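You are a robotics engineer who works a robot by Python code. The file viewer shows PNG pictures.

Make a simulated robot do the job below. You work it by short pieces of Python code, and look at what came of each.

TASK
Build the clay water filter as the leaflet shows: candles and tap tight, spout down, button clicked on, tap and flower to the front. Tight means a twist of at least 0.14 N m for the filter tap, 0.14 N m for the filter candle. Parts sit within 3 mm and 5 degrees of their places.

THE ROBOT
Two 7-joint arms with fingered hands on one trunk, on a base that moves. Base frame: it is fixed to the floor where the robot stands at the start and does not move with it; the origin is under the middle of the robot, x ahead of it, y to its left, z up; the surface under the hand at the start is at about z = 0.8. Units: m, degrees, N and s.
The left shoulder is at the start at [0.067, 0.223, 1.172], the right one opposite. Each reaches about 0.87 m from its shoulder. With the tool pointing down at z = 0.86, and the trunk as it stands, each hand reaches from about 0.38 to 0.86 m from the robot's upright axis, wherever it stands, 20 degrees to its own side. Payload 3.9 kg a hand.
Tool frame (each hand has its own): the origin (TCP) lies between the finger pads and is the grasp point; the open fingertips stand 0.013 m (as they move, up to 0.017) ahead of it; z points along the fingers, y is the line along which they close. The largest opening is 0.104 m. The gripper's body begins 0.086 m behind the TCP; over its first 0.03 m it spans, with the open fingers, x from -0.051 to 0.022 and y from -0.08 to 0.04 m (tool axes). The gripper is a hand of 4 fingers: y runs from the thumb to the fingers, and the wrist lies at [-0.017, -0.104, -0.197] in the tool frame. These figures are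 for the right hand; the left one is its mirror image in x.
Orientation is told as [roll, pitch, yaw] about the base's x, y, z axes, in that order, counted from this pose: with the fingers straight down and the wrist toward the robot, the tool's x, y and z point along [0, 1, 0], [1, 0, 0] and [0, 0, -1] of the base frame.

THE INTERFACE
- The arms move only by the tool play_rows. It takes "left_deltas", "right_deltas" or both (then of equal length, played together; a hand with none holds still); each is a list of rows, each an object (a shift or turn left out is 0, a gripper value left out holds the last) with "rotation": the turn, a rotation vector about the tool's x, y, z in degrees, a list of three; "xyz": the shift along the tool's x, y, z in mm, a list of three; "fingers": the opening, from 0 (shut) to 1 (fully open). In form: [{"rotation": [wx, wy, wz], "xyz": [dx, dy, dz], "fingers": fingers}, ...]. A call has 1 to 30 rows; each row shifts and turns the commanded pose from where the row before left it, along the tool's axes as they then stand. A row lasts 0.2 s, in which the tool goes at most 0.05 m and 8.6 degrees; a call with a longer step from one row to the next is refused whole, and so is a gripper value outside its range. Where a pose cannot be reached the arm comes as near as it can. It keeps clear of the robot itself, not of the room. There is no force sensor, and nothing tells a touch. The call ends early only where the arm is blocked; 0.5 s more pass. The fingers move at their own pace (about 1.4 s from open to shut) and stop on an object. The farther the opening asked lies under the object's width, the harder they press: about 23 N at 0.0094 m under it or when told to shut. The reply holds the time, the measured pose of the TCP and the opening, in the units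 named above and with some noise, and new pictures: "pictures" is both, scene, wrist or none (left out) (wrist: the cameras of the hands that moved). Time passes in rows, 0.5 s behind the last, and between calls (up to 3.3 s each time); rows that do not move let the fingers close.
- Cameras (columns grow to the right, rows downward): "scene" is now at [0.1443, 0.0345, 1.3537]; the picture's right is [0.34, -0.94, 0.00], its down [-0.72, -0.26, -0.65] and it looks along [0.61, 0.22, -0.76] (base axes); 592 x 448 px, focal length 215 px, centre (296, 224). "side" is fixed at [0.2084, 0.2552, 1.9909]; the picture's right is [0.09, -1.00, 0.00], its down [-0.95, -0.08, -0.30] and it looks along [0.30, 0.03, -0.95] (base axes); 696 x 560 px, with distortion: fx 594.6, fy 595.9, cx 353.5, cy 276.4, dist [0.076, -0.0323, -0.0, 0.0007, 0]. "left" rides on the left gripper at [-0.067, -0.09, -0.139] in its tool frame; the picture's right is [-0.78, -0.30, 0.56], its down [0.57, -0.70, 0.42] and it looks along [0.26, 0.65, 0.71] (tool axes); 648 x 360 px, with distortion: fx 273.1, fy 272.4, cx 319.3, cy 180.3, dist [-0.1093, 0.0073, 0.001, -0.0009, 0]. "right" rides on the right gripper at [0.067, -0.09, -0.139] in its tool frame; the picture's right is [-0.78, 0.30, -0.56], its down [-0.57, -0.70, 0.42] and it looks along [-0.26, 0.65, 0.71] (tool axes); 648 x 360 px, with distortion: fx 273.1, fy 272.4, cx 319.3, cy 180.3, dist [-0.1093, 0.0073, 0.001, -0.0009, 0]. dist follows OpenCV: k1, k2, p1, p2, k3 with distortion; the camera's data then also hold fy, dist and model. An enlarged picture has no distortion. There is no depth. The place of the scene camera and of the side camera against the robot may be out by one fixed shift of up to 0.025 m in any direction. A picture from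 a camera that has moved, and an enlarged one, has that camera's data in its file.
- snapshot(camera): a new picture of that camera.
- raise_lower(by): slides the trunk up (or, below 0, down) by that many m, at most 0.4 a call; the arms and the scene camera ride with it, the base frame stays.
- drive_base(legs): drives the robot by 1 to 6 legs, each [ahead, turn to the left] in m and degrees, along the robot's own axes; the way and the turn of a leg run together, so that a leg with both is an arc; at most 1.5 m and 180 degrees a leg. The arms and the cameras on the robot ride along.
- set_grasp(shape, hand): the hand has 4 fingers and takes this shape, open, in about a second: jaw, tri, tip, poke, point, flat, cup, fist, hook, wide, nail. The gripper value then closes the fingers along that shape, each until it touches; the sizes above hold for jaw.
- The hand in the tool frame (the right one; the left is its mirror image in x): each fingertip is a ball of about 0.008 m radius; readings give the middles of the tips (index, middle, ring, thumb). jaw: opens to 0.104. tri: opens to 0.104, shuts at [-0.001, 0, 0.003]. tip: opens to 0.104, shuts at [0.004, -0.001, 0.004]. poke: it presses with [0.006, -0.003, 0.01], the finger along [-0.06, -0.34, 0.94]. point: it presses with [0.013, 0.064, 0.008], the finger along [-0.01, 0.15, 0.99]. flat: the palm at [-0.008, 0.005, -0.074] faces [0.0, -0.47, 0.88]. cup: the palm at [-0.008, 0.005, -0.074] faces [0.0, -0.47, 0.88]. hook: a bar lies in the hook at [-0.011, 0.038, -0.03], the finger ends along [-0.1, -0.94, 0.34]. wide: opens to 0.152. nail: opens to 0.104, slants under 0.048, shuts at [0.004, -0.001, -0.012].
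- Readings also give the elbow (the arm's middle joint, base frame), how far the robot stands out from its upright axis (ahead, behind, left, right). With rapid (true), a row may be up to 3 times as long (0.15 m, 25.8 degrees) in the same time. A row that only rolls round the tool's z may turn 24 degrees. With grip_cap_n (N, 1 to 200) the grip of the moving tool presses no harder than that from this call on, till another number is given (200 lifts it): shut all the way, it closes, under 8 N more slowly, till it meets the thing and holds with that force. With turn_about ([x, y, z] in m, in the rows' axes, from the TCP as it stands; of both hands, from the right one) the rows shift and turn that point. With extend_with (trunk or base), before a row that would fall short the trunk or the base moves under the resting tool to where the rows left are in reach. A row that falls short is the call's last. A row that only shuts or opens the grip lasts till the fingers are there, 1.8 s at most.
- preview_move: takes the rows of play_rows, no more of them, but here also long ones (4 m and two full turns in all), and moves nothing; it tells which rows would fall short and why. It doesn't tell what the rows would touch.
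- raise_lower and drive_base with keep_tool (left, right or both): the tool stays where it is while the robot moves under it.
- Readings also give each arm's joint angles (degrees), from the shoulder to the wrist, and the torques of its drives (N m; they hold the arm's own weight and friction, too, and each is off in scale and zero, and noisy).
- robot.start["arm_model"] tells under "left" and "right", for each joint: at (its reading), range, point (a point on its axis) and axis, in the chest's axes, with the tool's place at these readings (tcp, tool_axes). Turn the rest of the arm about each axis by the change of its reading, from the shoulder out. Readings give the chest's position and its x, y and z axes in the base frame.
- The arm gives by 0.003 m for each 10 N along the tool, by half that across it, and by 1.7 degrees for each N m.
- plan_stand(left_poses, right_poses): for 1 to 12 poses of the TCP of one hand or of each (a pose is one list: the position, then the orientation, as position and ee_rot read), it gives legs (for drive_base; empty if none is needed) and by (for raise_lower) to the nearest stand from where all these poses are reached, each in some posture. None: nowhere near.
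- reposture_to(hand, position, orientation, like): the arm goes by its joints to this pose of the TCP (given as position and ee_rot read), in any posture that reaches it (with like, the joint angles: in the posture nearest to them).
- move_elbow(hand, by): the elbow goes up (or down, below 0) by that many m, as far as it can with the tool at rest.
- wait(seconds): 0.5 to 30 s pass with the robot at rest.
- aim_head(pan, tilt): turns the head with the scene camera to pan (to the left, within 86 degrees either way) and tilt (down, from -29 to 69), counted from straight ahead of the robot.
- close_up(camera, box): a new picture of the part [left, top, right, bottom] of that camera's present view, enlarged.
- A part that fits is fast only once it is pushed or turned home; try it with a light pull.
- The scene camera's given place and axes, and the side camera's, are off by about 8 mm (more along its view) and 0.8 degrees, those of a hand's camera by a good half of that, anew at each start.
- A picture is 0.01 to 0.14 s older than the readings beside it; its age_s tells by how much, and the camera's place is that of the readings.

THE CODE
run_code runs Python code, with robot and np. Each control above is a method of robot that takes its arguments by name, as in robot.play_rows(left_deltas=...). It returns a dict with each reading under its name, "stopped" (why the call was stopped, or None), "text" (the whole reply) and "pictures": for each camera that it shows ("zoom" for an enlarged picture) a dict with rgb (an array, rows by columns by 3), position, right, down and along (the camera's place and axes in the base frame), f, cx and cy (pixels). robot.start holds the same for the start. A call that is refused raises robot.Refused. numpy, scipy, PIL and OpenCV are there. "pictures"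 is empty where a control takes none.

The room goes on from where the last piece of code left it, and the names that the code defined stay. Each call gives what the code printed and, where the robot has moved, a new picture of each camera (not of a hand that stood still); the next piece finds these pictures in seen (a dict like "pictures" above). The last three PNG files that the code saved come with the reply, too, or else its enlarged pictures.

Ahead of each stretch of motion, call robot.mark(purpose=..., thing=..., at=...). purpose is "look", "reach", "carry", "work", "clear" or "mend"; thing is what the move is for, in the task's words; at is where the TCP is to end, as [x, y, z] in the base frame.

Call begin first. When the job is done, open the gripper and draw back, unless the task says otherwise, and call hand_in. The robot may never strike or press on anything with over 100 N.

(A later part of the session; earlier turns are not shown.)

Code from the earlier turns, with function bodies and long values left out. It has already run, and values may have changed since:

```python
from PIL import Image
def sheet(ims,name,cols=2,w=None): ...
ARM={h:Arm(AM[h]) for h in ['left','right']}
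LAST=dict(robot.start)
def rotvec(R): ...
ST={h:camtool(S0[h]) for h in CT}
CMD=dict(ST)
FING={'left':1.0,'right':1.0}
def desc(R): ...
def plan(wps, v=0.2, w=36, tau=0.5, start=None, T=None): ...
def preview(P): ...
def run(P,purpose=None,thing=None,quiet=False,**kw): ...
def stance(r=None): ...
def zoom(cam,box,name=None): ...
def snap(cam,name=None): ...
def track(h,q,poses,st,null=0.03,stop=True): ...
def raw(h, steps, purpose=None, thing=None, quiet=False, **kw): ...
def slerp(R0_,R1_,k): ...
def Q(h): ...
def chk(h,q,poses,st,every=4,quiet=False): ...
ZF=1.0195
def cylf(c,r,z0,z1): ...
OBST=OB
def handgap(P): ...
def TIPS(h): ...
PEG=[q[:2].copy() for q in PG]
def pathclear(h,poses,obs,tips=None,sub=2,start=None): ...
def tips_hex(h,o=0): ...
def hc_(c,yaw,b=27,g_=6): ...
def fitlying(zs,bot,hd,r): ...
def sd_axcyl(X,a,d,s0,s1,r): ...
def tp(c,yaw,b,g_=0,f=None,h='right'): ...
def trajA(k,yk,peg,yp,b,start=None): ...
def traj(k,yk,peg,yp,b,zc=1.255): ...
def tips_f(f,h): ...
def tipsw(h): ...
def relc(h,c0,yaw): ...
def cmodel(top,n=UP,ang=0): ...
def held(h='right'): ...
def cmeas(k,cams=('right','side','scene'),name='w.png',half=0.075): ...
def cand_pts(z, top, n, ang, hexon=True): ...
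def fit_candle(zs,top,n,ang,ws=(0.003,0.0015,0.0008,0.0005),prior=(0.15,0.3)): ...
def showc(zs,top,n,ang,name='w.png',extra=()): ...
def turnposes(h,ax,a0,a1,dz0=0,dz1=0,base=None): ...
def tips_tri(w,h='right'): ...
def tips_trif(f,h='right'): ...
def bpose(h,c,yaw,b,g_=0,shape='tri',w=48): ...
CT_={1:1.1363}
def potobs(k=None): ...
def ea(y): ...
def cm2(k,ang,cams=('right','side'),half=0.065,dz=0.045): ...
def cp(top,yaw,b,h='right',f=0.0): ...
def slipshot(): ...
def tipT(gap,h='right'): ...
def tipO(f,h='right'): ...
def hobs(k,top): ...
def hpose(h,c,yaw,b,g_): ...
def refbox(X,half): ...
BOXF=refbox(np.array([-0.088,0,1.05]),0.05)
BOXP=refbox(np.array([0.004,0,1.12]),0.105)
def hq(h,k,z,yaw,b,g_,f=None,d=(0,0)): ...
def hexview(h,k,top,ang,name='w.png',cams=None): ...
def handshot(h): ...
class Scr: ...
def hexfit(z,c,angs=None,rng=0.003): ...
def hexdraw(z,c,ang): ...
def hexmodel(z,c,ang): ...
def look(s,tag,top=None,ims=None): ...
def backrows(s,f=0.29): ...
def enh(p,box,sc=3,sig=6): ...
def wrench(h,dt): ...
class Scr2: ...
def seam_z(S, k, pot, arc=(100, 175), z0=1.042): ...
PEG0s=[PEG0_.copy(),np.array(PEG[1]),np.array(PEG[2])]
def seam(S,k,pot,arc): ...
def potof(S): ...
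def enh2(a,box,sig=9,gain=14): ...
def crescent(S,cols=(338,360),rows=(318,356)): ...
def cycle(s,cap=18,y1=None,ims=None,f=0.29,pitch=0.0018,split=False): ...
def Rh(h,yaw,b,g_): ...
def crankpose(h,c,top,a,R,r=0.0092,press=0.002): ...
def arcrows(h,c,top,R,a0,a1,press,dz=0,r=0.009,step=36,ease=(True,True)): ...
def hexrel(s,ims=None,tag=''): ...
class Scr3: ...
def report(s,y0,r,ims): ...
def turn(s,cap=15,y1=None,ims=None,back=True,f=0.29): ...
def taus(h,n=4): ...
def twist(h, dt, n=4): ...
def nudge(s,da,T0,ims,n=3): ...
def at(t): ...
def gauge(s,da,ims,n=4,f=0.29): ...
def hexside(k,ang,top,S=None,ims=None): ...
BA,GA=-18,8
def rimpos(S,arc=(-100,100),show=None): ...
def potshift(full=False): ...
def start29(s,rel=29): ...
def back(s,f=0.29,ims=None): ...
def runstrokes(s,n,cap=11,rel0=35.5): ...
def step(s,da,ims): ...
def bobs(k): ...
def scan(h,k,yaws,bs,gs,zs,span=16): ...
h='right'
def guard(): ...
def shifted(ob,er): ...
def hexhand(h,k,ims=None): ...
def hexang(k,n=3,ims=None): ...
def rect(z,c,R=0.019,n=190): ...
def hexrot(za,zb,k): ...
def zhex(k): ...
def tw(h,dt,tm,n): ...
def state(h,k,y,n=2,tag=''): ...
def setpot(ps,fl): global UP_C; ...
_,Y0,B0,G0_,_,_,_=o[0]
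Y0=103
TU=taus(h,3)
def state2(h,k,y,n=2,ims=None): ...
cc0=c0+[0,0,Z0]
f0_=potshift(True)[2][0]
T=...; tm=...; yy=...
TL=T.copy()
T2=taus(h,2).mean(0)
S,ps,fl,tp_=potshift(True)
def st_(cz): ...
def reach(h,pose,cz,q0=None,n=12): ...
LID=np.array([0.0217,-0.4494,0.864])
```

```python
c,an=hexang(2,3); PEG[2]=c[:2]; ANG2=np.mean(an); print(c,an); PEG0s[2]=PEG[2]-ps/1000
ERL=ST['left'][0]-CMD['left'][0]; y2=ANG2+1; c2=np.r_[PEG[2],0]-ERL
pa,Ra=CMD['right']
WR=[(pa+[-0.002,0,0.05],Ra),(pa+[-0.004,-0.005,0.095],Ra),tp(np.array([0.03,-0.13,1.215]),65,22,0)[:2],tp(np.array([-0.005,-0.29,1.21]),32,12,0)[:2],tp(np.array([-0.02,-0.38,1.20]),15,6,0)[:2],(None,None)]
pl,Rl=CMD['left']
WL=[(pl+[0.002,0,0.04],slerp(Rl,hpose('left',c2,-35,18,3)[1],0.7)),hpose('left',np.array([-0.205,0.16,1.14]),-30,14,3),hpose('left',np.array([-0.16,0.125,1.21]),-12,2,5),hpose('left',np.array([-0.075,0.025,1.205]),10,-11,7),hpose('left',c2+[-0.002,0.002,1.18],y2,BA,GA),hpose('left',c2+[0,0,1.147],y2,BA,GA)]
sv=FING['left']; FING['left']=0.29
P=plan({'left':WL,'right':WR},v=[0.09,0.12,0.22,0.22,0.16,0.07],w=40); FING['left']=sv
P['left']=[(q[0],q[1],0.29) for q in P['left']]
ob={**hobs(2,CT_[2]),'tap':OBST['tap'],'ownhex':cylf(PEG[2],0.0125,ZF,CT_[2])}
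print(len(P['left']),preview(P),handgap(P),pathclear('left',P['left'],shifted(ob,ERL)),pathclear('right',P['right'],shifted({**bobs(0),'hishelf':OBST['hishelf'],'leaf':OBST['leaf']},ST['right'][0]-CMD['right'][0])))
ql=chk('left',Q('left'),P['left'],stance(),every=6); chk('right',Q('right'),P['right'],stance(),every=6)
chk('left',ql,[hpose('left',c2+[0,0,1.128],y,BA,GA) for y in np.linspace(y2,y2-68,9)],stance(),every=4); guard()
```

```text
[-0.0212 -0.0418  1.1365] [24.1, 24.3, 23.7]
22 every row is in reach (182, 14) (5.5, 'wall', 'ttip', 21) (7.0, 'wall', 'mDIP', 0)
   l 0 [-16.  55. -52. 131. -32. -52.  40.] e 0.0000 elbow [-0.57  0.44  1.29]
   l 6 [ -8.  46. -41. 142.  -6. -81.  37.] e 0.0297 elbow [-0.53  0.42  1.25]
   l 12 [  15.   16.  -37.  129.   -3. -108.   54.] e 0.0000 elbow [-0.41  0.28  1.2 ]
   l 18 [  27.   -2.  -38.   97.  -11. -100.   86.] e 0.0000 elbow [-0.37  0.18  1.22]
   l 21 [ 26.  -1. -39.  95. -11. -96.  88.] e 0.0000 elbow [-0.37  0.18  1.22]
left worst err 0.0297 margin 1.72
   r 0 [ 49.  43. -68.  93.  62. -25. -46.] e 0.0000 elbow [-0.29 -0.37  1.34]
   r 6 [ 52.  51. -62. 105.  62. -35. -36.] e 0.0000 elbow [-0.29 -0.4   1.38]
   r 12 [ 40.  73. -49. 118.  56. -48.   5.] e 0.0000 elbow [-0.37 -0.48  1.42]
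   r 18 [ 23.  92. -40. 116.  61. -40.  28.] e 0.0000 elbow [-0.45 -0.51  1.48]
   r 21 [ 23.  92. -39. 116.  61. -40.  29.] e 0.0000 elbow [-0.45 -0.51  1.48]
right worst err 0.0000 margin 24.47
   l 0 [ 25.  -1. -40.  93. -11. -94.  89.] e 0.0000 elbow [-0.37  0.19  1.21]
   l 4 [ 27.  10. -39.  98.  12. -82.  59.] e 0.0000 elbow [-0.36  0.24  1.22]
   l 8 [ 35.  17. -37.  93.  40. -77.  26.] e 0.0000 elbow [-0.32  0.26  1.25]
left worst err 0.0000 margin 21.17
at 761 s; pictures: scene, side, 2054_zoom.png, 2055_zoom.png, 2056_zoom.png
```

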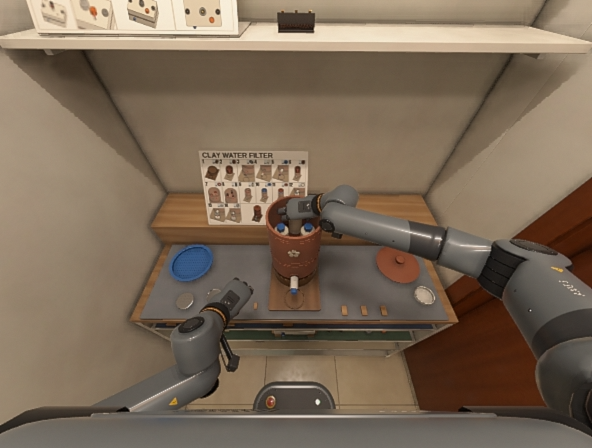

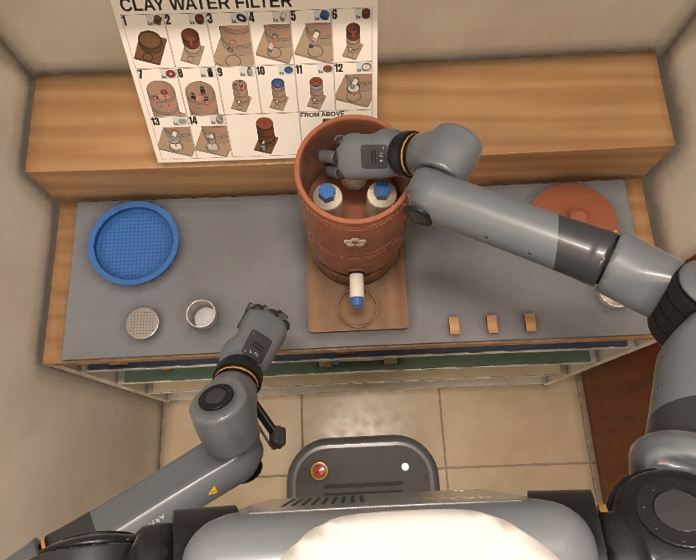

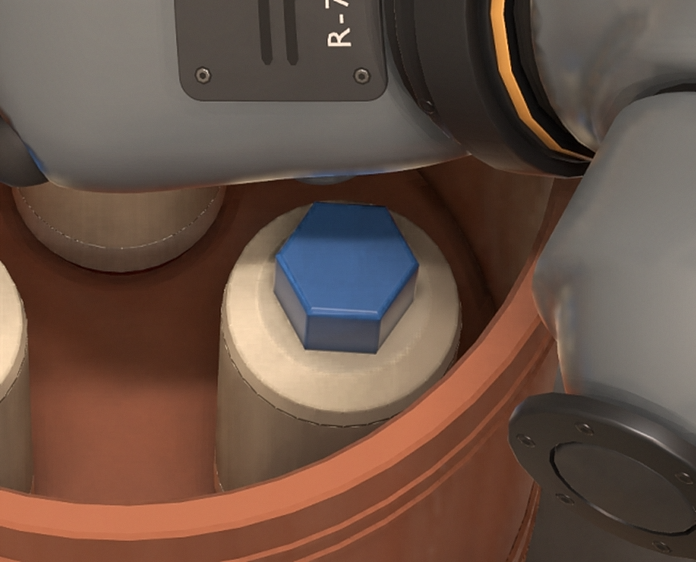

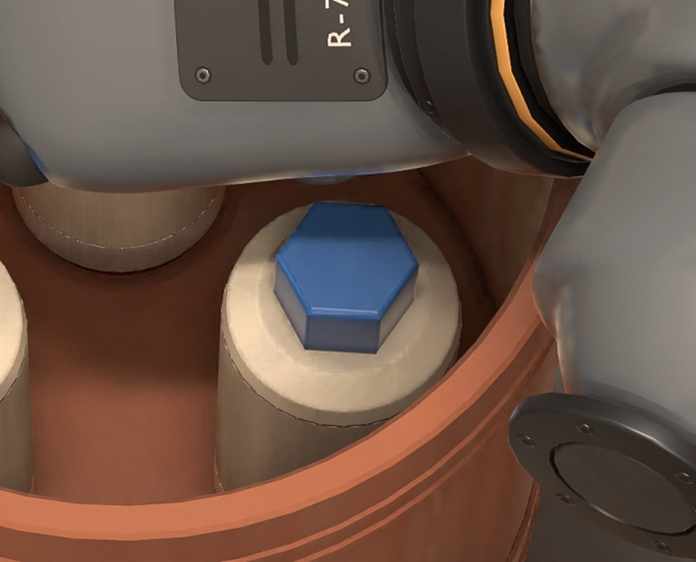

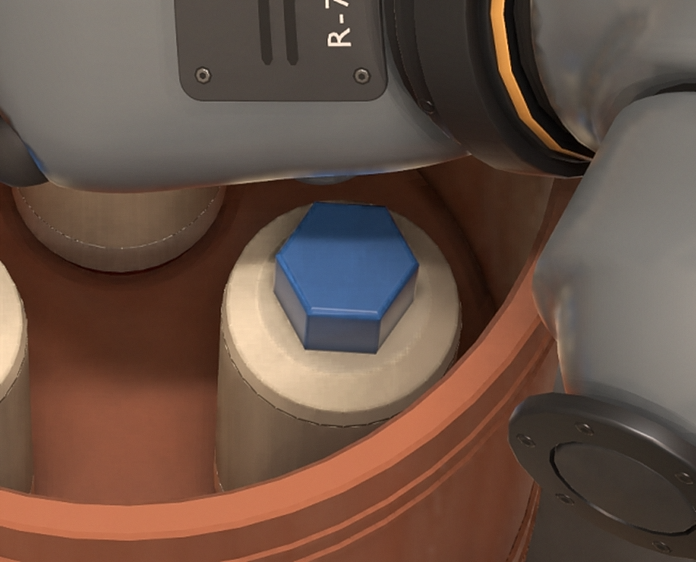

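```python
WR[3]=tp(np.array([0.0,-0.29,1.19]),32,12,0)[:2]; WR[4]=tp(np.array([0.0,-0.38,1.16]),15,6,0)[:2]
WL=[hpose('left',np.array([-0.195,0.17,1.08]),-44,24,2),hpose('left',np.array([-0.145,0.17,1.14]),-42,16,3),hpose('left',np.array([-0.09,0.125,1.205]),-25,3,5),hpose('left',np.array([-0.048,0.025,1.205]),3,-10,7),hpose('left',c2+[0.001,0.004,1.18],y2-2,BA,GA),hpose('left',c2+[0,0,1.147],y2,BA,GA)]
sv=FING['left']; FING['left']=0.29
P=plan({'left':WL,'right':WR},v=[0.09,0.13,0.22,0.22,0.16,0.07],w=40); FING['left']=sv
P['left']=[(q[0],q[1],0.29) for q in P['left']]
pv_=preview(P); cl=pathclear('left',P['left'],shifted(ob,ERL)); print(len(P['left']),pv_,handgap(P),cl,pathclear('left',P['left'][:-5],shifted(ob,ERL)),pathclear('right',P['right'],shifted({**bobs(0),'hishelf':OBST['hishelf'],'leaf':OBST['leaf']},ST['right'][0]-CMD['right'][0])))
ql=chk('left',Q('left'),P['left'],stance(),every=4); chk('right',Q('right'),P['right'],stance(),every=8)
sheet([Image.fromarray(snap('scene')['rgb'])],'w.png')
```

```text
22 every row is in reach (148, 7) (5.5, 'wall', 'ttip', 21) (33.9, 'wall', 'ttip', 16) (7.0, 'wall', 'mDIP', 0)
   l 0 [-16.  56. -52. 131. -32. -52.  40.] e 0.0000 elbow [-0.57  0.44  1.29]
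   l 4 [ -6.  59. -46. 138.  -9. -60.  34.] e 0.0000 elbow [-0.52  0.46  1.3 ]
   l 8 [ 12.  53. -38. 137.  19. -78.  37.] e 0.0000 elbow [-0.44  0.44  1.29]
   l 12 [ 28.  36. -41. 125.  21. -95.  59.] e 0.0000 elbow [-0.36  0.36  1.27]
   l 16 [  35.   19.  -46.  108.   12. -101.   89.] e 0.0000 elbow [-0.32  0.27  1.25]
   l 20 [ 35.  13. -50.  99.   6. -98. 102.] e 0.0000 elbow [-0.33  0.24  1.24]
   l 21 [ 35.  12. -50.  98.   6. -97. 102.] e 0.0000 elbow [-0.33  0.24  1.24]
left worst err 0.0000 margin 4.36
   r 0 [ 49.  43. -68.  93.  62. -25. -46.] e 0.0000 elbow [-0.29 -0.37  1.34]
   r 8 [ 50.  56. -59. 110.  59. -41. -23.] e 0.0000 elbow [-0.31 -0.42  1.39]
   r 16 [ 27.  82. -43. 114.  55. -42.  23.] e 0.0000 elbow [-0.42 -0.5   1.44]
   r 21 [ 24.  83. -42. 109.  56. -40.  27.] e 0.0000 elbow [-0.43 -0.5   1.44]
right worst err 0.0000 margin 26.46
at 761 s; pictures: scene, side, w.png
```

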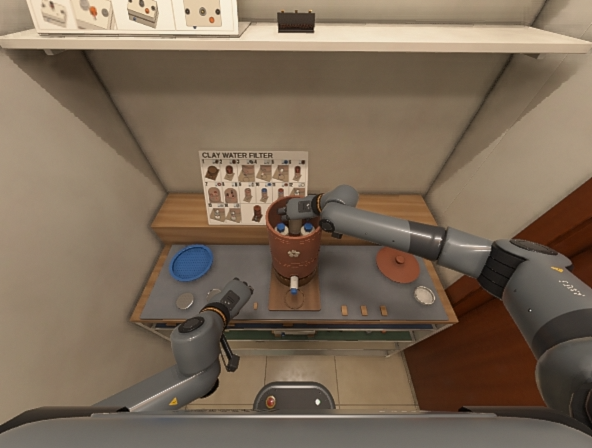

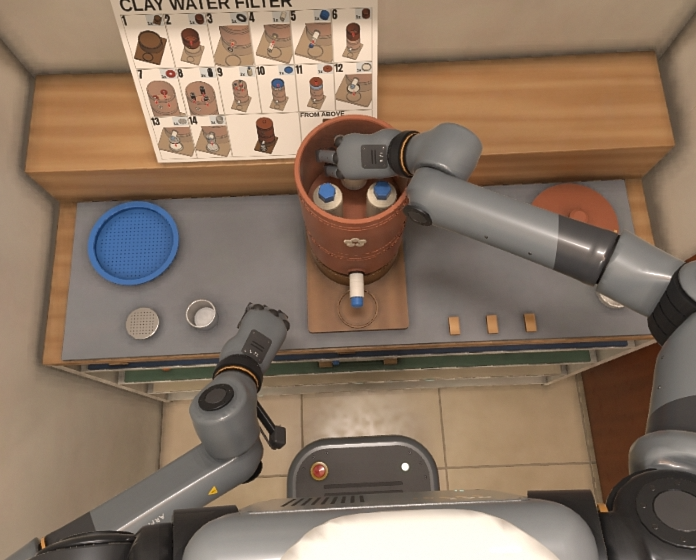

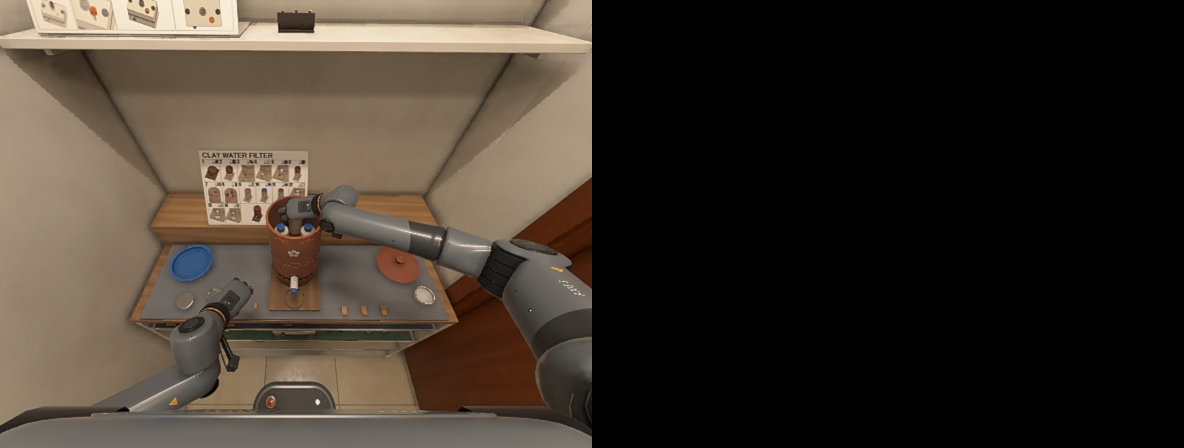

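```python
r=run(P,'reach','filter candle'); guard()
s2=Scr3('left',2,BA,GA,c2+[0,0,1.128],y2,CT_[2],ANG2,y2-66,34)
ims=[]; o,d=hexrel(s2,ims,'hover'); relc('left',np.r_[PEG[2],1.1365],y2); print(TIPS('left').round(1).tolist())
s2.ps=potshift()[1]; print(s2.ps)
ims.append(Image.fromarray(zoom('side',BOXP)['rgb'])); sheet(ims,'w.png')
```

```text
t 765.3 stopped None chest z 1.4672
   left joints allow a turn about the tool's z of [100.0, -30.0]
   right joints allow a turn about the tool's z of [150.0, -180.0]
  left [-0.0229 -0.0369  1.1503] z [ 0.039 -0.32  -0.947] y [ 0.787  0.594 -0.168] open 0.0292 | err mm [ 1.  -0.6  0.5] deg [ 0.06  0.25 -0.06]
     q [34.8, 12.0, -49.9, 98.2, 5.4, -97.8, 102.0] elbow [-0.326  0.242  1.239] tau [13.46, -1.81, 4.27, 6.82, -1.03, 0.22, 0.09]
  right [-0.0012 -0.3747  1.162 ] z [ 0.046 -0.099 -0.994] y [0.964 0.266 0.018] open 0.0521 | err mm [-1.7  4.3 -1.3] deg [-0.12 -0.15 -0.3 ]
     q [24.4, 84.1, -42.8, 110.2, 55.7, -39.7, 27.9] elbow [-0.434 -0.501  1.439] tau [13.57, 9.03, 9.24, 1.66, -1.15, 0.37, 0.09]
hover   yaw  25.0 hex 22.0 d -2.0 rel 27.0 sc 0.65 | hex from pinch: along -0.1 across 0.1 up -10.8 | gap 46.7 y 21.9 -23.8 tau [-1.03, 0.22, 0.09] err [ 1.  -0.6  0.5]
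    i along 23.3 across 0.1 up 7.6  radial 23.3
    m along -0.2 across 29.6 up 54.7  radial 29.6
    r along -7.2 across 48.2 up 58.4  radial 48.7
    t along -22.8 across -0.0 up 15.2  radial 22.8
[[-8.6, 21.9, 5.1], [11.6, -2.6, -46.2], [29.6, -6.2, -54.6], [0.5, -23.8, 2.6]]
[0.3862 0.853 ]
at 765 s; pictures: scene, right, left, side, w.png
```

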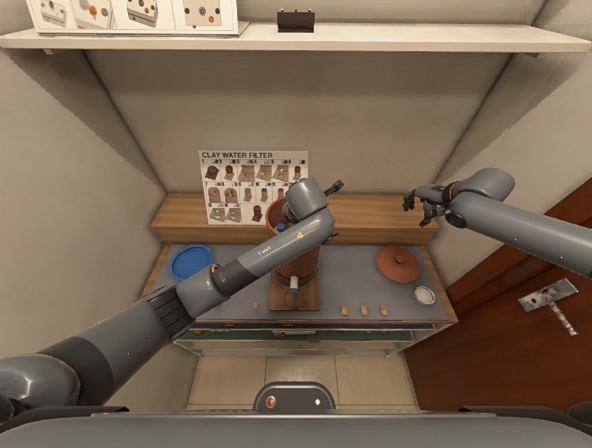

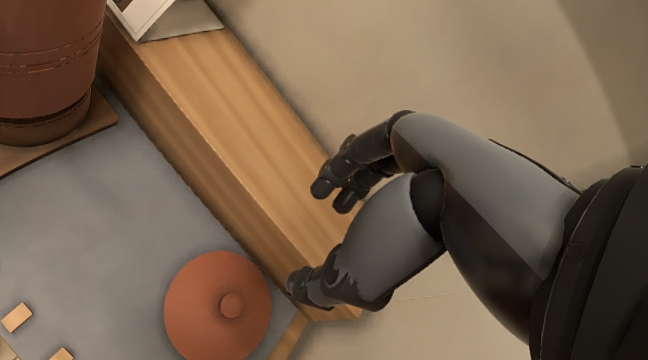

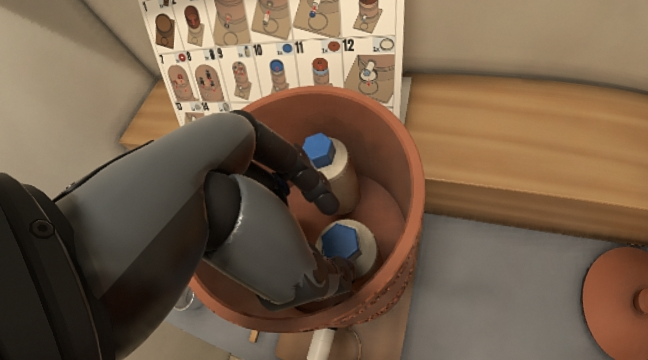

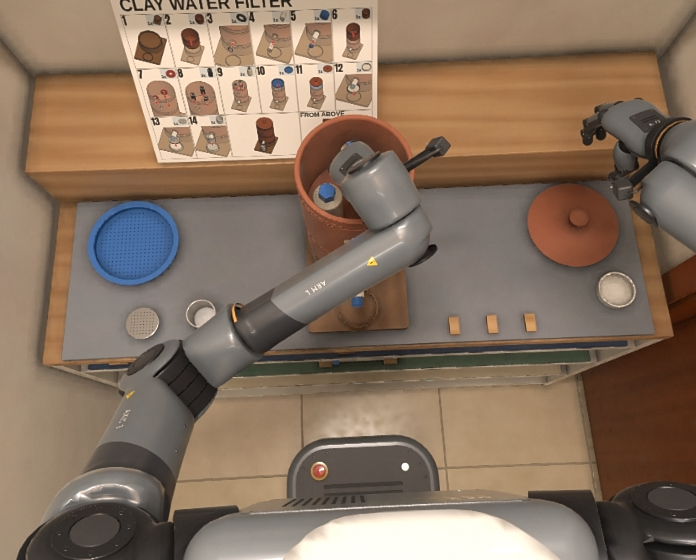

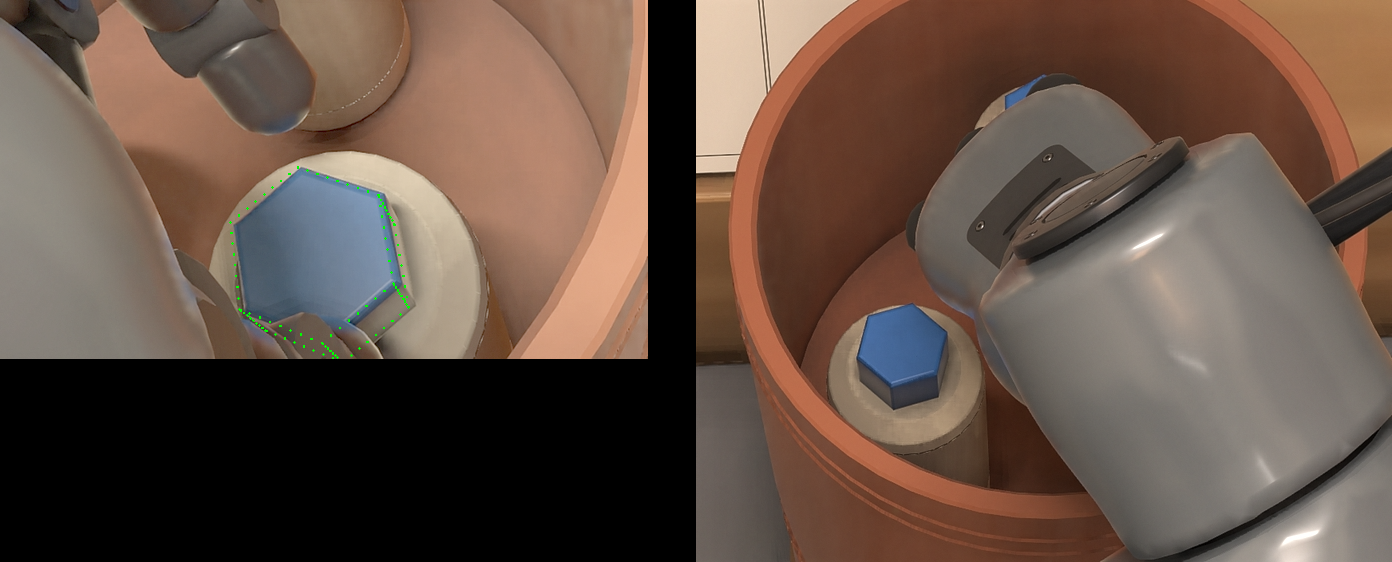

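```python
s2.ang=ANG2; s2.c=c2+[0,0,1.1288]; pt,Rt=s2.pose(y2)
r=raw('left',[(pt+[0,0,0.011],Rt,None),(pt+[0,0,0.004],Rt,None),(pt,Rt,None)],'reach','filter candle',quiet=True)
ims=[]; o,d=hexrel(s2,ims,'down'); s2.ang=ANG2
if np.hypot(o[0],o[1])<1.5:
    r=turn(s2,11,ims=ims,back=False); print(hexside(2,0,s2.top,ims=ims),LAST['left_joint angles'])
sheet(ims,'w.png')
```

```text
down    yaw  25.0 hex 28.6 d 4.6 rel 33.6 sc 0.67 | hex from pinch: along 0.3 across -0.6 up 5.9 | gap 46.7 y 21.9 -23.8 tau [-1.1, 0.26, 0.16] err [ 1.4 -0.3  2. ]
t769    yaw -41.0 hex 15.0 d -9.0 rel 26.0 sc 0.60 | hex from pinch: along -1.6 across -0.4 up 6.0 | gap 35.9 y 13.2 -21.6 tau [-0.32, -0.57, -0.02] err [ 0.8 -1.2  2. ]
        stroke 66 lag -3.0 total 69 pot [0.3 0.9] flower () tap () sunk None  j6 -69 elbow 1.29
(array([-0.0213, -0.0421,  1.1362]), np.float64(15.530046308923449)) [41.7, 26.7, -48.4, 95.7, 46.7, -68.9, 37.2]
at 769 s; pictures: scene, left, side, w.png
```

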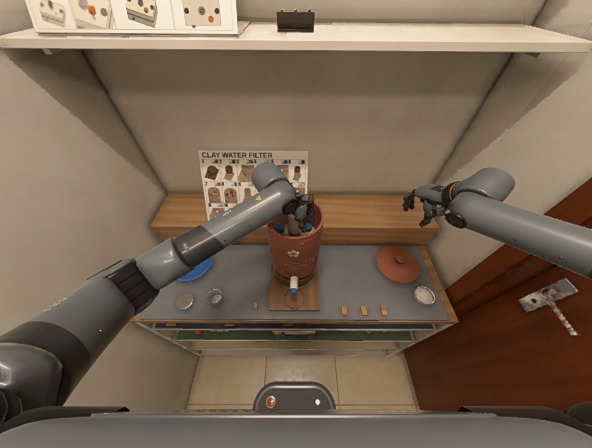

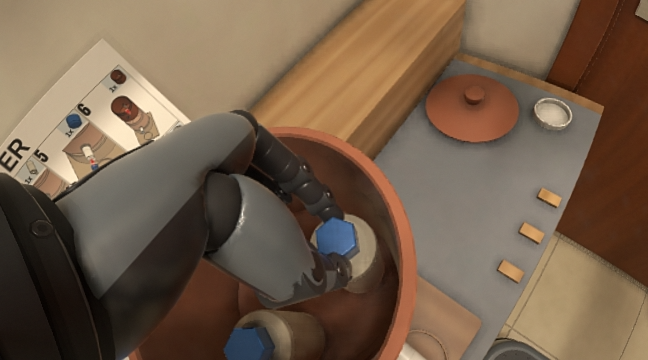

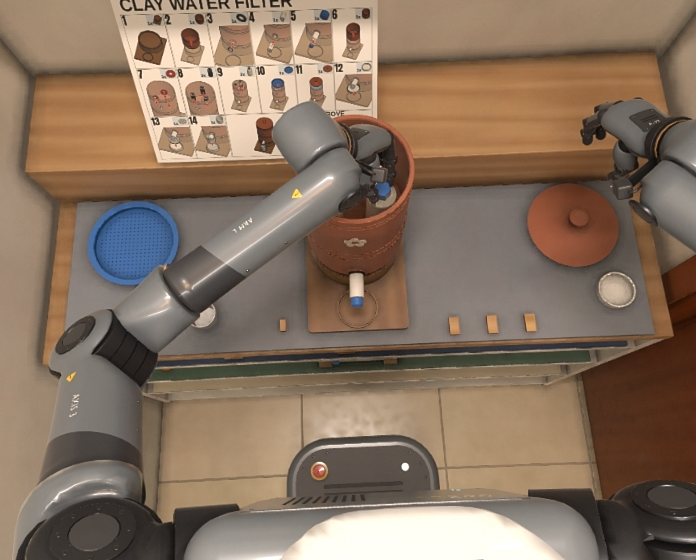

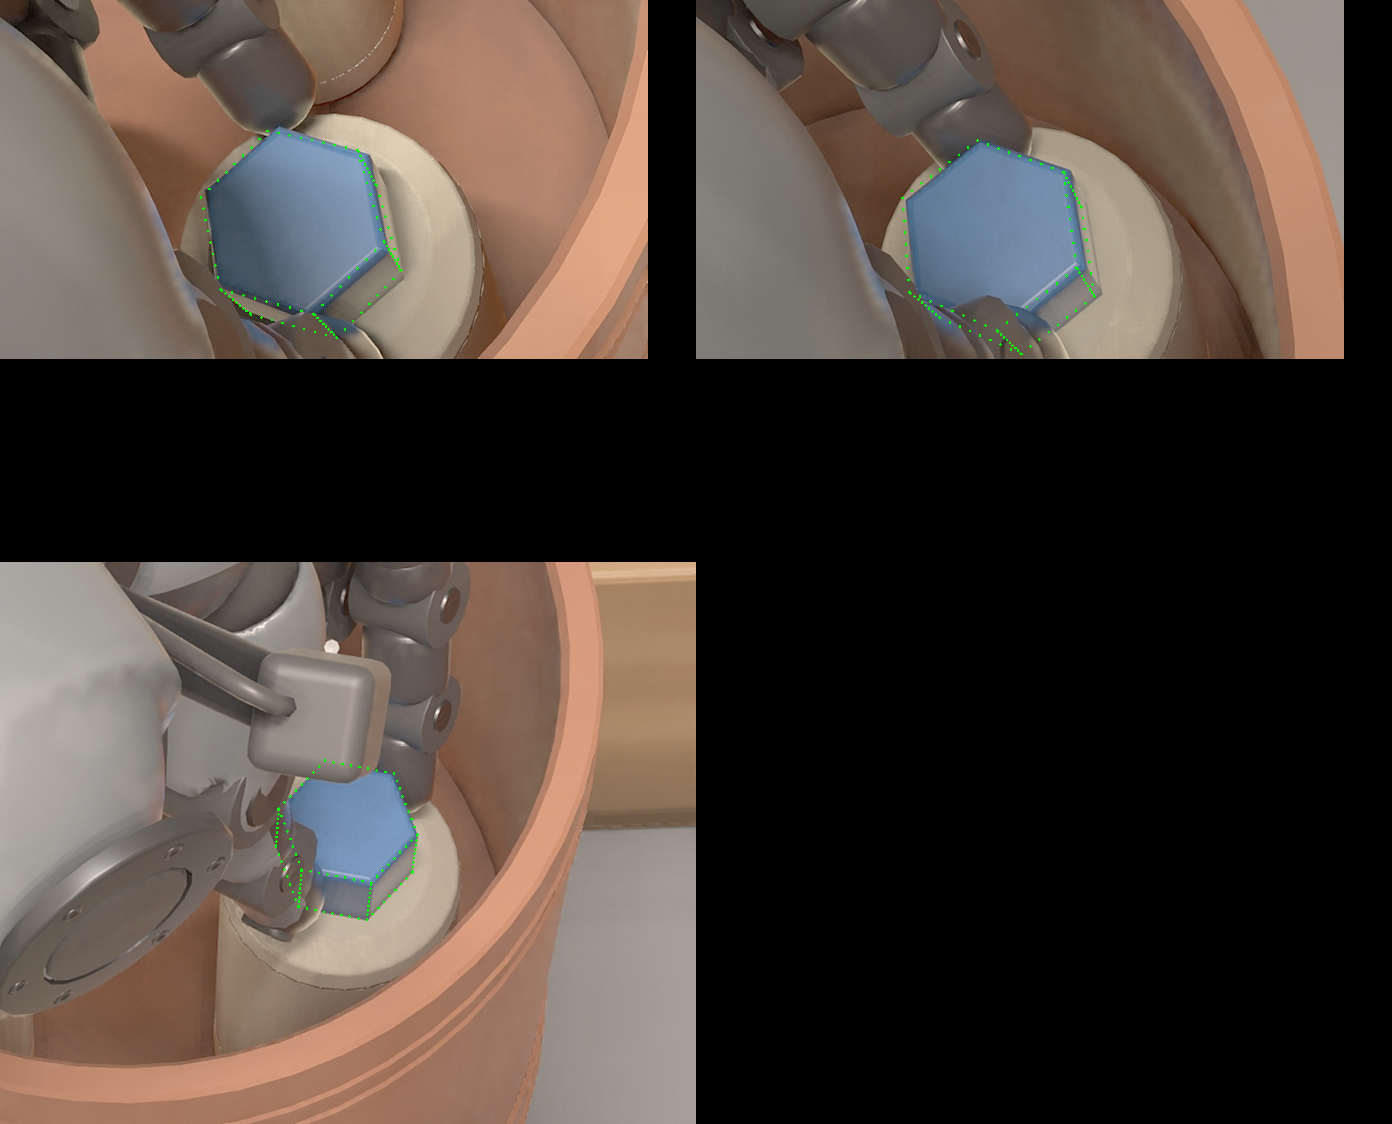

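```python
s2.start=lambda rel=26: 19.5; s2.y1=-41.0; s2.c+=np.array([-0.4,0.0,-0.7])/1000
runstrokes(s2,6,11,rel0=27); print(hexside(2,0,1.1365-0.0056*s2.tot/1080),PEG[2],potshift(True)[1:])
```

```text
t776    yaw -41.0 hex 15.4 d 0.4 rel 26.4 sc 0.62 | hex from pinch: along -0.7 across -0.2 up 6.8 | gap 34.9 y 13.9 -19.7 tau [-0.11, -0.36, -0.01] err [ 0.8 -0.6  1.9]
        stroke 60 lag 0.9 total 129 pot [0.2 0.9] flower () tap () sunk None  j6 -68 elbow 1.29
t782    yaw -41.0 hex 16.1 d 0.6 rel 27.1 sc 0.59 | hex from pinch: along -0.8 across -0.1 up 5.9 | gap 35.7 y 13.9 -20.6 tau [-0.51, -0.15, 0.1] err [ 2.5 -1.9  2.8]
        stroke 60 lag 1.1 total 188 pot [0.2 0.9] flower () tap () sunk None  j6 -68 elbow 1.29
t788    yaw -41.0 hex 15.6 d -0.5 rel 26.6 sc 0.62 | hex from pinch: along -0.1 across -0.0 up 5.7 | gap 35.8 y 14.5 -20.2 tau [-0.55, 0.21, 0.03] err [ 1.7 -0.3  2.9]
        stroke 60 lag 0.0 total 248 pot [0.2 0.9] flower () tap () sunk None  j6 -68 elbow 1.29
t794    yaw -41.0 hex 19.3 d 3.7 rel 30.3 sc 0.57 | hex from pinch: along -0.5 across 0.2 up 6.4 | gap 36.5 y 14.5 -21.2 tau [-0.9, 0.35, 0.08] err [ 0.2 -1.3  2.2]
        stroke 60 lag 4.2 total 305 pot [0.2 1. ] flower () tap () sunk None  j6 -68 elbow 1.29
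t801    yaw -41.0 hex 18.4 d -0.9 rel 29.4 sc 0.59 | hex from pinch: along -0.1 across 0.4 up 4.9 | gap 35.7 y 14.5 -20.1 tau [-0.99, 0.71, 0.09] err [ 1.6 -0.5  3.8]
        stroke 60 lag -0.4 total 366 pot [0.2 1. ] flower () tap () sunk None  j6 -67 elbow 1.29
t808    yaw -41.0 hex 20.6 d 2.2 rel 31.6 sc 0.60 | hex from pinch: along -0.4 across 0.1 up 4.5 | gap 35.7 y 14.5 -20.3 tau [-1.19, 0.62, 0.04] err [ 1.9 -0.5  4.2]
        stroke 60 lag 2.7 total 423 pot [0.3 1.1] flower () tap () sunk None  j6 -67 elbow 1.30
(array([-0.0216, -0.0422,  1.1343]), np.float64(16.5556702450977)) [-0.0213 -0.0416] (array([0.2857, 1.0657]), (-10.9, -0.3, 0.93), (-1.5, 2.2, 0.99))
at 807 s; pictures: scene, left, side, w.png
```

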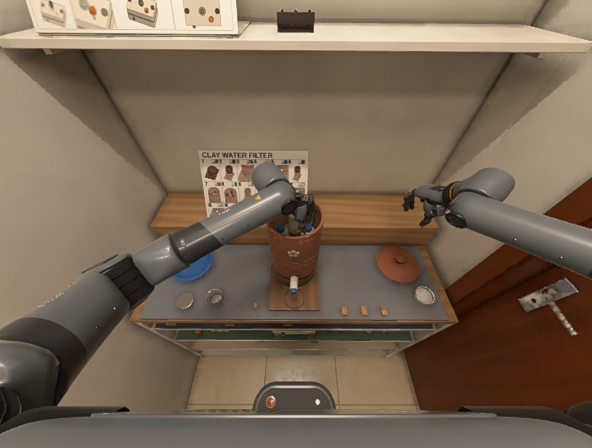

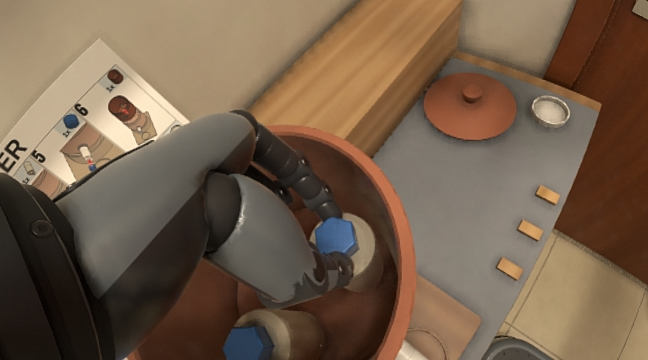

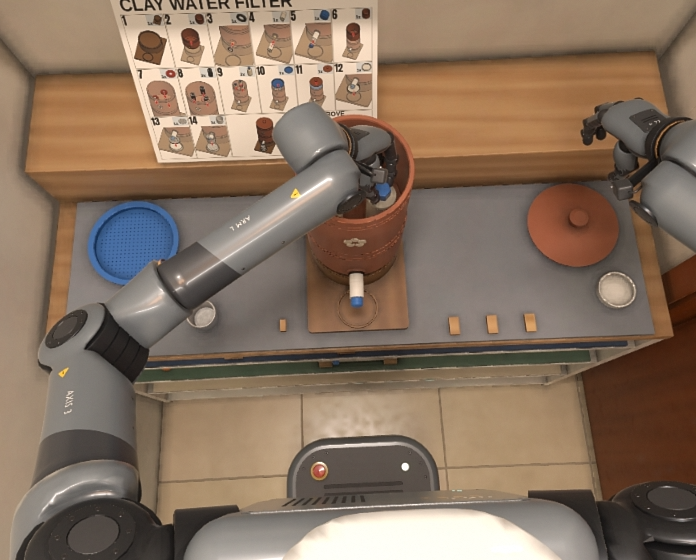

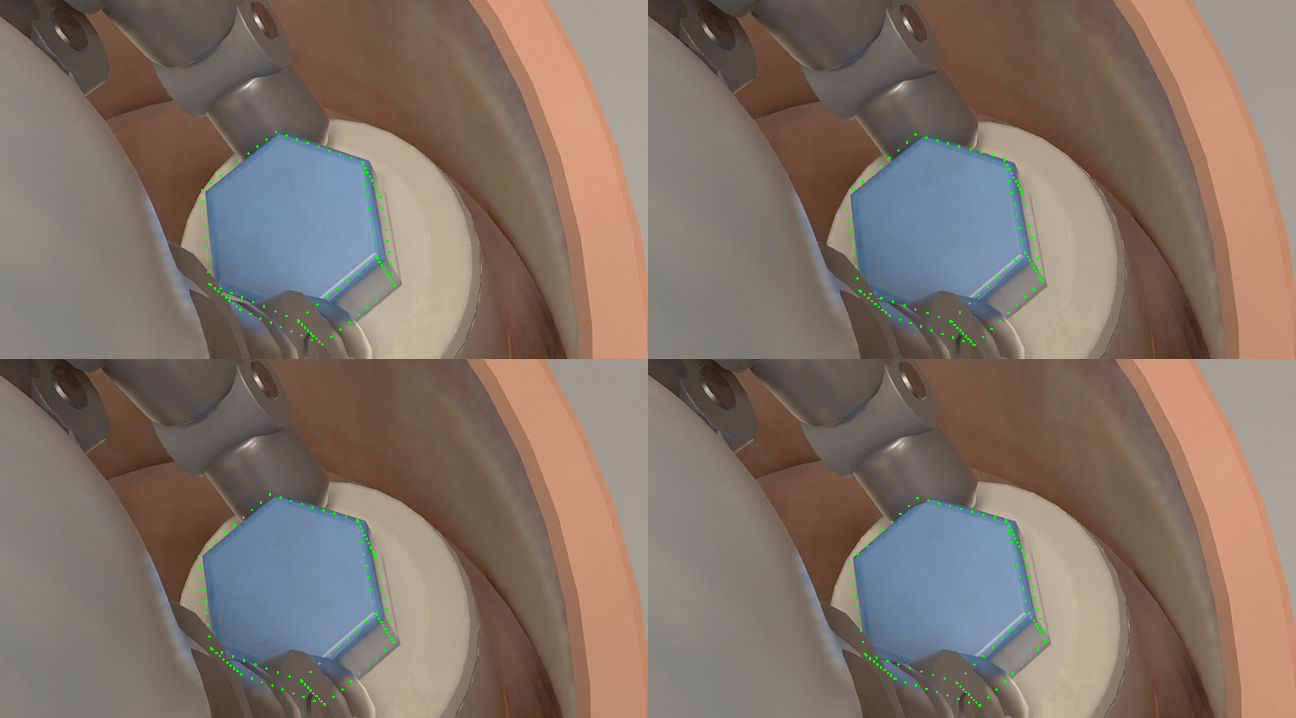

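```python
s2.ang=16.5; s2.tot=427.5; s2.top=1.1365-0.0056*s2.tot/1080; s2.c+=np.array([0.0,-0.7,-1.8])/1000
def runside(s,n,cap=11):
    ims=[]; ps0=s.ps.copy()
    for i in range(n):
        a0,t0=s.ang,s.tot; r=turn(s,cap,ims=ims); c,an=hexside(s.k,0,s.top); 
        s.tot=t0+60-((an-a0+30)%60-30); s.ang=an; s.top=1.1365-0.0056*s.tot/1080; s.rel=(an+30-s.y)%60
        print('        side hex %.1f rel %.1f total %.0f off %s'%(an,s.rel,s.tot,((c[:2]-PEG[s.k])*1000).round(1)))
        if abs(s.rel-27.5)>6 or np.abs(s.ps-ps0).max()>0.8 or r['stopped'] or abs(LAST[s.h+'_joint angles'][5])<25: print('halt'); break
    sheet(ims[-4:],'w.png')
runside(s2,5)
```

```text
t814    yaw -41.0 hex 21.7 d 5.2 rel 32.7 sc 0.53 | hex from pinch: along -1.7 across 1.2 up 6.6 | gap 35.0 y 12.7 -21.3 tau [-1.04, 0.53, 0.05] err [ 2.  -2.   3.8]
        stroke 60 lag 5.7 total 482 pot [0.3 1.1] flower () tap () sunk None  j6 -67 elbow 1.29
        side hex 16.4 rel 27.4 total 488 off [-0.4 -0.7]
t821    yaw -41.0 hex 19.3 d 2.9 rel 30.3 sc 0.51 | hex from pinch: along -1.1 across 0.6 up 6.0 | gap 35.6 y 13.3 -21.2 tau [-1.22, 0.53, -0.03] err [ 2.4 -1.2  4.4]
        stroke 60 lag 3.4 total 545 pot [0.4 1.1] flower () tap () sunk None  j6 -66 elbow 1.30
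        side hex 18.5 rel 29.5 total 546 off [-0.2 -0.6]
t827    yaw -41.0 hex 23.4 d 4.9 rel 34.4 sc 0.52 | hex from pinch: along -1.8 across 1.2 up 4.8 | gap 36.3 y 12.1 -23.1 tau [-1.1, 0.54, 0.01] err [ 2.6 -1.9  5.6]
        stroke 60 lag 5.4 total 601 pot [0.4 1.1] flower () tap () sunk None  j6 -66 elbow 1.30
        side hex 19.4 rel 30.4 total 605 off [-0.3 -0.6]
t834    yaw -41.0 hex 24.1 d 4.8 rel 35.1 sc 0.52 | hex from pinch: along -1.5 across 1.6 up 4.3 | gap 35.9 y 12.1 -22.9 tau [-1.36, 0.51, -0.02] err [ 2.2 -1.9  6.1]
        stroke 60 lag 5.3 total 660 pot [0.4 1.2] flower () tap () sunk None  j6 -66 elbow 1.30
        side hex 52.8 rel 3.8 total 691 off [-0.4 -2. ]
halt
at 834 s; pictures: scene, side, w.png
```

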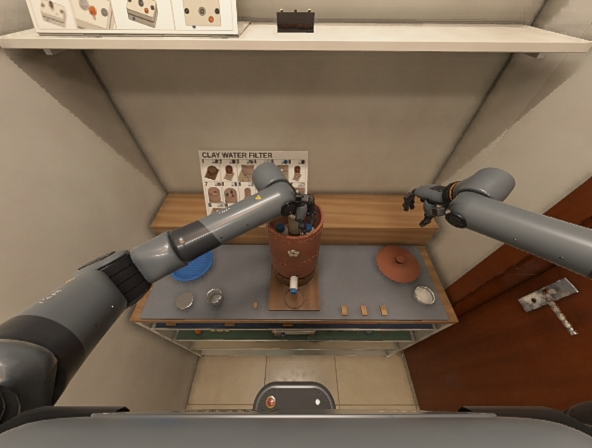

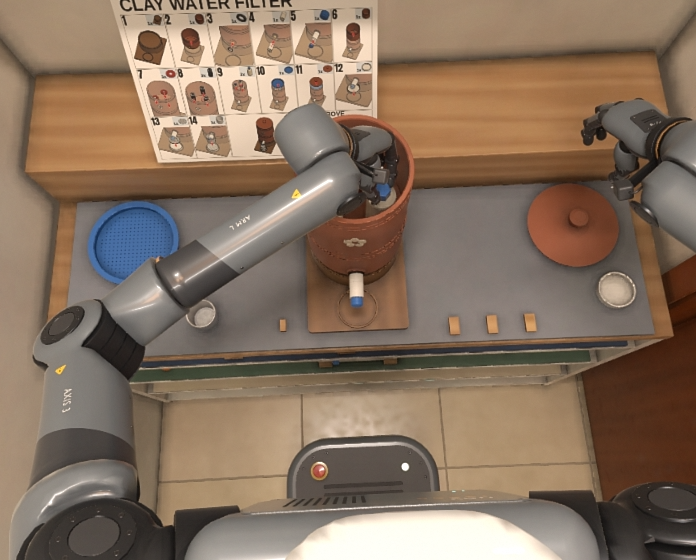

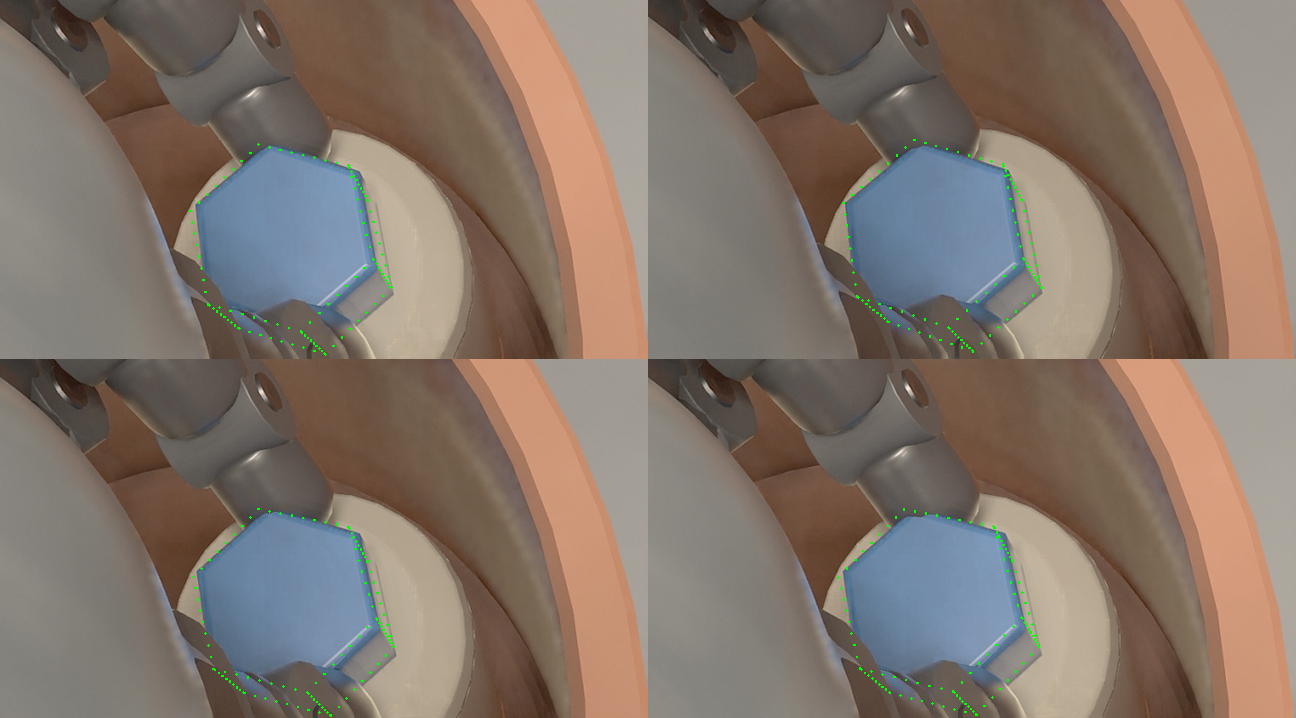

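```python
s2.ang=19.5; s2.tot=664.5; s2.top=1.1365-0.0056*s2.tot/1080; s2.c+=np.array([0.0,0.7,-2.8])/1000; s2.start=lambda rel=26: 22.0
ims=[]; o,d=back(s2,ims=ims); relc('left',np.r_[PEG[2],s2.top],s2.y); print(LAST['left_joint angles'],s2.top); sheet(ims,'w.png')
```

```text
open    yaw  22.0 hex 17.8 d -1.7 rel 25.8 sc 0.62 | hex from pinch: along -1.8 across 1.9 up 6.5 | gap 46.6 y 21.7 -23.9 tau [-1.37, 0.18, 0.18] err [3.4 0.4 6.6]
    i along 25.5 across -0.5 up -7.9  radial 25.5
    m along 1.0 across 28.8 up 38.4  radial 28.8
    r along -7.5 across 48.7 up 41.1  radial 49.2
    t along -20.8 across -0.5 up -2.3  radial 20.8
[36.3, 16.3, -54.0, 97.4, 9.6, -92.3, 103.8] 1.1330544444444446
at 838 s; pictures: scene, left, side, w.png
```

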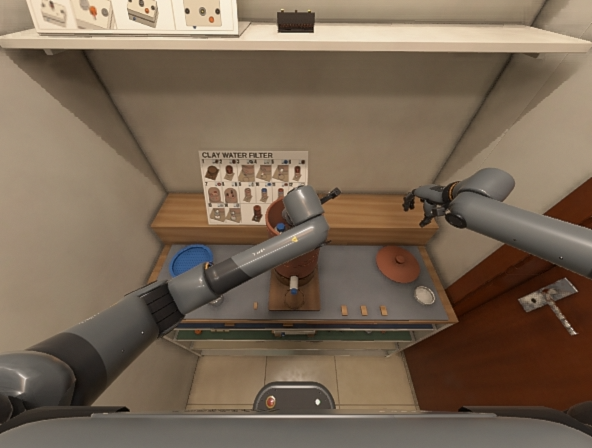

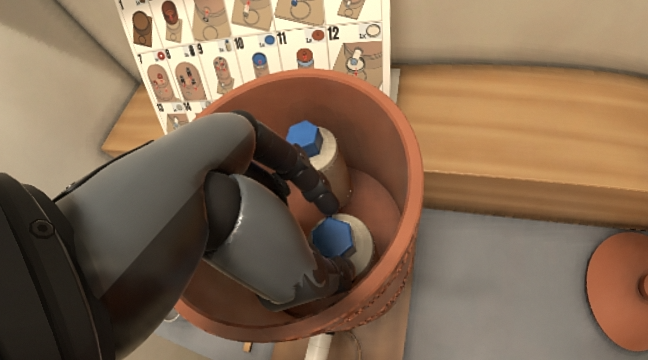

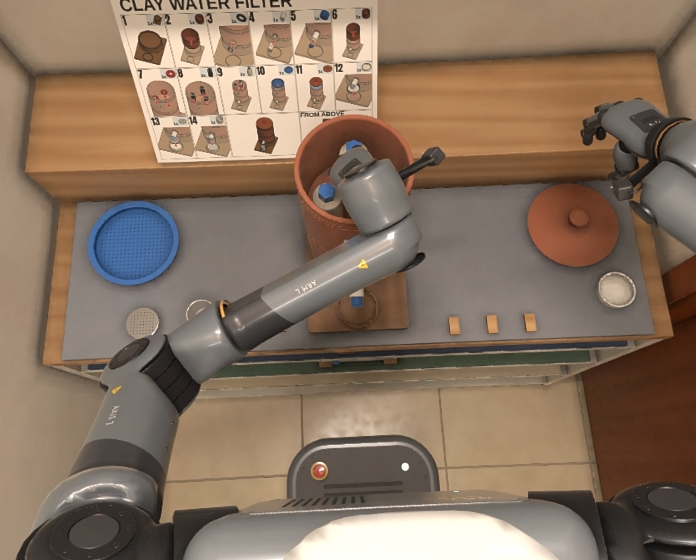

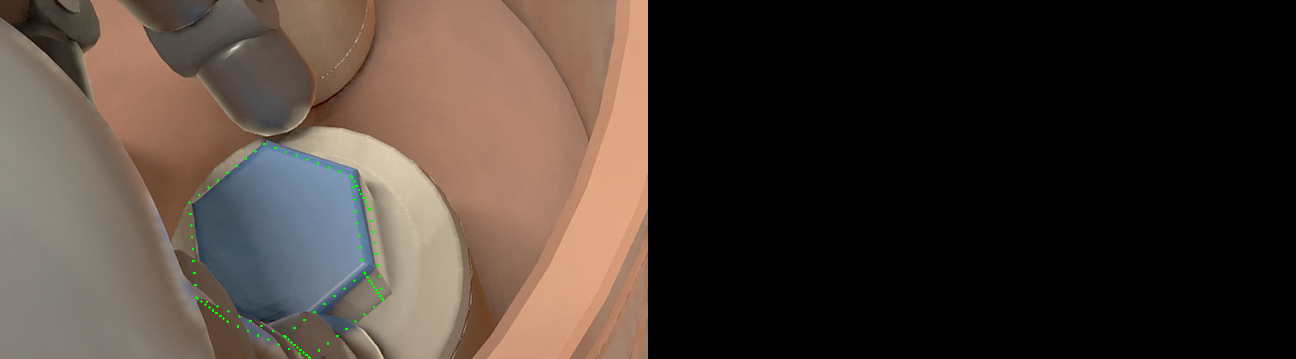

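```python
s2.ang=19.0; s2.c+=np.array([-2.0,0.2,-0.8])/1000; s2.start=lambda rel=26: 20.5
def strokes2(s,n,cap=11,first=False):
    ims=[]; ps0=s.ps.copy()
    for i in range(n):
        s.c+=np.array([-0.2,0,-0.45])/1000
        a0,t0=s.ang,s.tot; r=turn(s,cap,ims=ims,back=not(first and i==0)); ah=s.ang; c,an=hexside(s.k,0,s.top)
        if abs((an-ah+30)%60-30)>8: an=ah-2
        s.tot=t0+60-((an-a0+30)%60-30); s.ang=an; s.top=1.1365-0.0056*s.tot/1080; s.rel=(an+30-s.y)%60
        print('        side hex %.1f rel %.1f total %.0f off %s'%(an,s.rel,s.tot,((c[:2]-PEG[s.k])*1000).round(1)))
        if abs(s.rel-28.5)>7 or np.abs(s.ps-ps0).max()>0.8 or r['stopped'] or abs(LAST[s.h+'_joint angles'][5])<25 or np.hypot(*s.o[:2])>3 or not 4<s.o[2]<9.5: print('halt'); break
    sheet(ims[-4:],'w.png')
strokes2(s2,5,12,first=True)
```

```text
t841    yaw -41.0 hex 18.6 d -0.4 rel 29.6 sc 0.59 | hex from pinch: along -0.1 across 1.2 up 5.9 | gap 36.3 y 13.6 -21.1 tau [-0.53, -0.3, 0.01] err [ 3.4 -1.9  8.5]
        stroke 63 lag 2.6 total 725 pot [0.4 1.2] flower () tap () sunk None  j6 -64 elbow 1.30
        side hex 16.7 rel 27.7 total 727 off [-0.  -0.5]
t848    yaw -41.0 hex 17.4 d 0.7 rel 28.4 sc 0.63 | hex from pinch: along -2.4 across -0.9 up 4.9 | gap 34.9 y 10.9 -22.9 tau [0.11, -0.59, 0.04] err [ 7.1 -1.2 10. ]
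        stroke 62 lag 2.2 total 786 pot [0.2 1.2] flower () tap () sunk None  j6 -64 elbow 1.31
        side hex 17.4 rel 28.4 total 786 off [-0.2 -0.2]
t854    yaw -41.0 hex 17.7 d 0.3 rel 28.7 sc 0.55 | hex from pinch: along -0.0 across 0.2 up 7.3 | gap 35.4 y 14.9 -19.3 tau [-0.68, -0.11, 0.0] err [ 4.  -0.8  8. ]
        stroke 62 lag 1.8 total 846 pot [0.3 1.2] flower () tap () sunk None  j6 -64 elbow 1.30
        side hex 10.6 rel 21.6 total 853 off [-0.3 -1.2]
t860    yaw -41.0 hex 17.7 d 7.1 rel 28.7 sc 0.60 | hex from pinch: along -2.2 across -0.4 up 5.8 | gap 36.3 y 12.5 -22.5 tau [-0.26, -0.95, -0.1] err [ 6.7 -1.3  9.9]
        stroke 62 lag 8.6 total 906 pot [0.2 1.3] flower () tap () sunk None  j6 -64 elbow 1.31
        side hex 17.4 rel 28.4 total 906 off [ 0.  -0.5]
t866    yaw -41.0 hex 18.2 d 0.8 rel 29.2 sc 0.57 | hex from pinch: along 0.8 across -0.3 up 7.5 | gap 36.6 y 15.8 -19.8 tau [-0.78, 0.14, 0.03] err [ 4.9 -1.1  8.8]
        stroke 62 lag 2.3 total 965 pot [0.2 1.3] flower () tap () sunk None  j6 -64 elbow 1.31
        side hex 11.8 rel 22.8 total 972 off [-0. -1.]
at 866 s; pictures: scene, left, side, w.png
```

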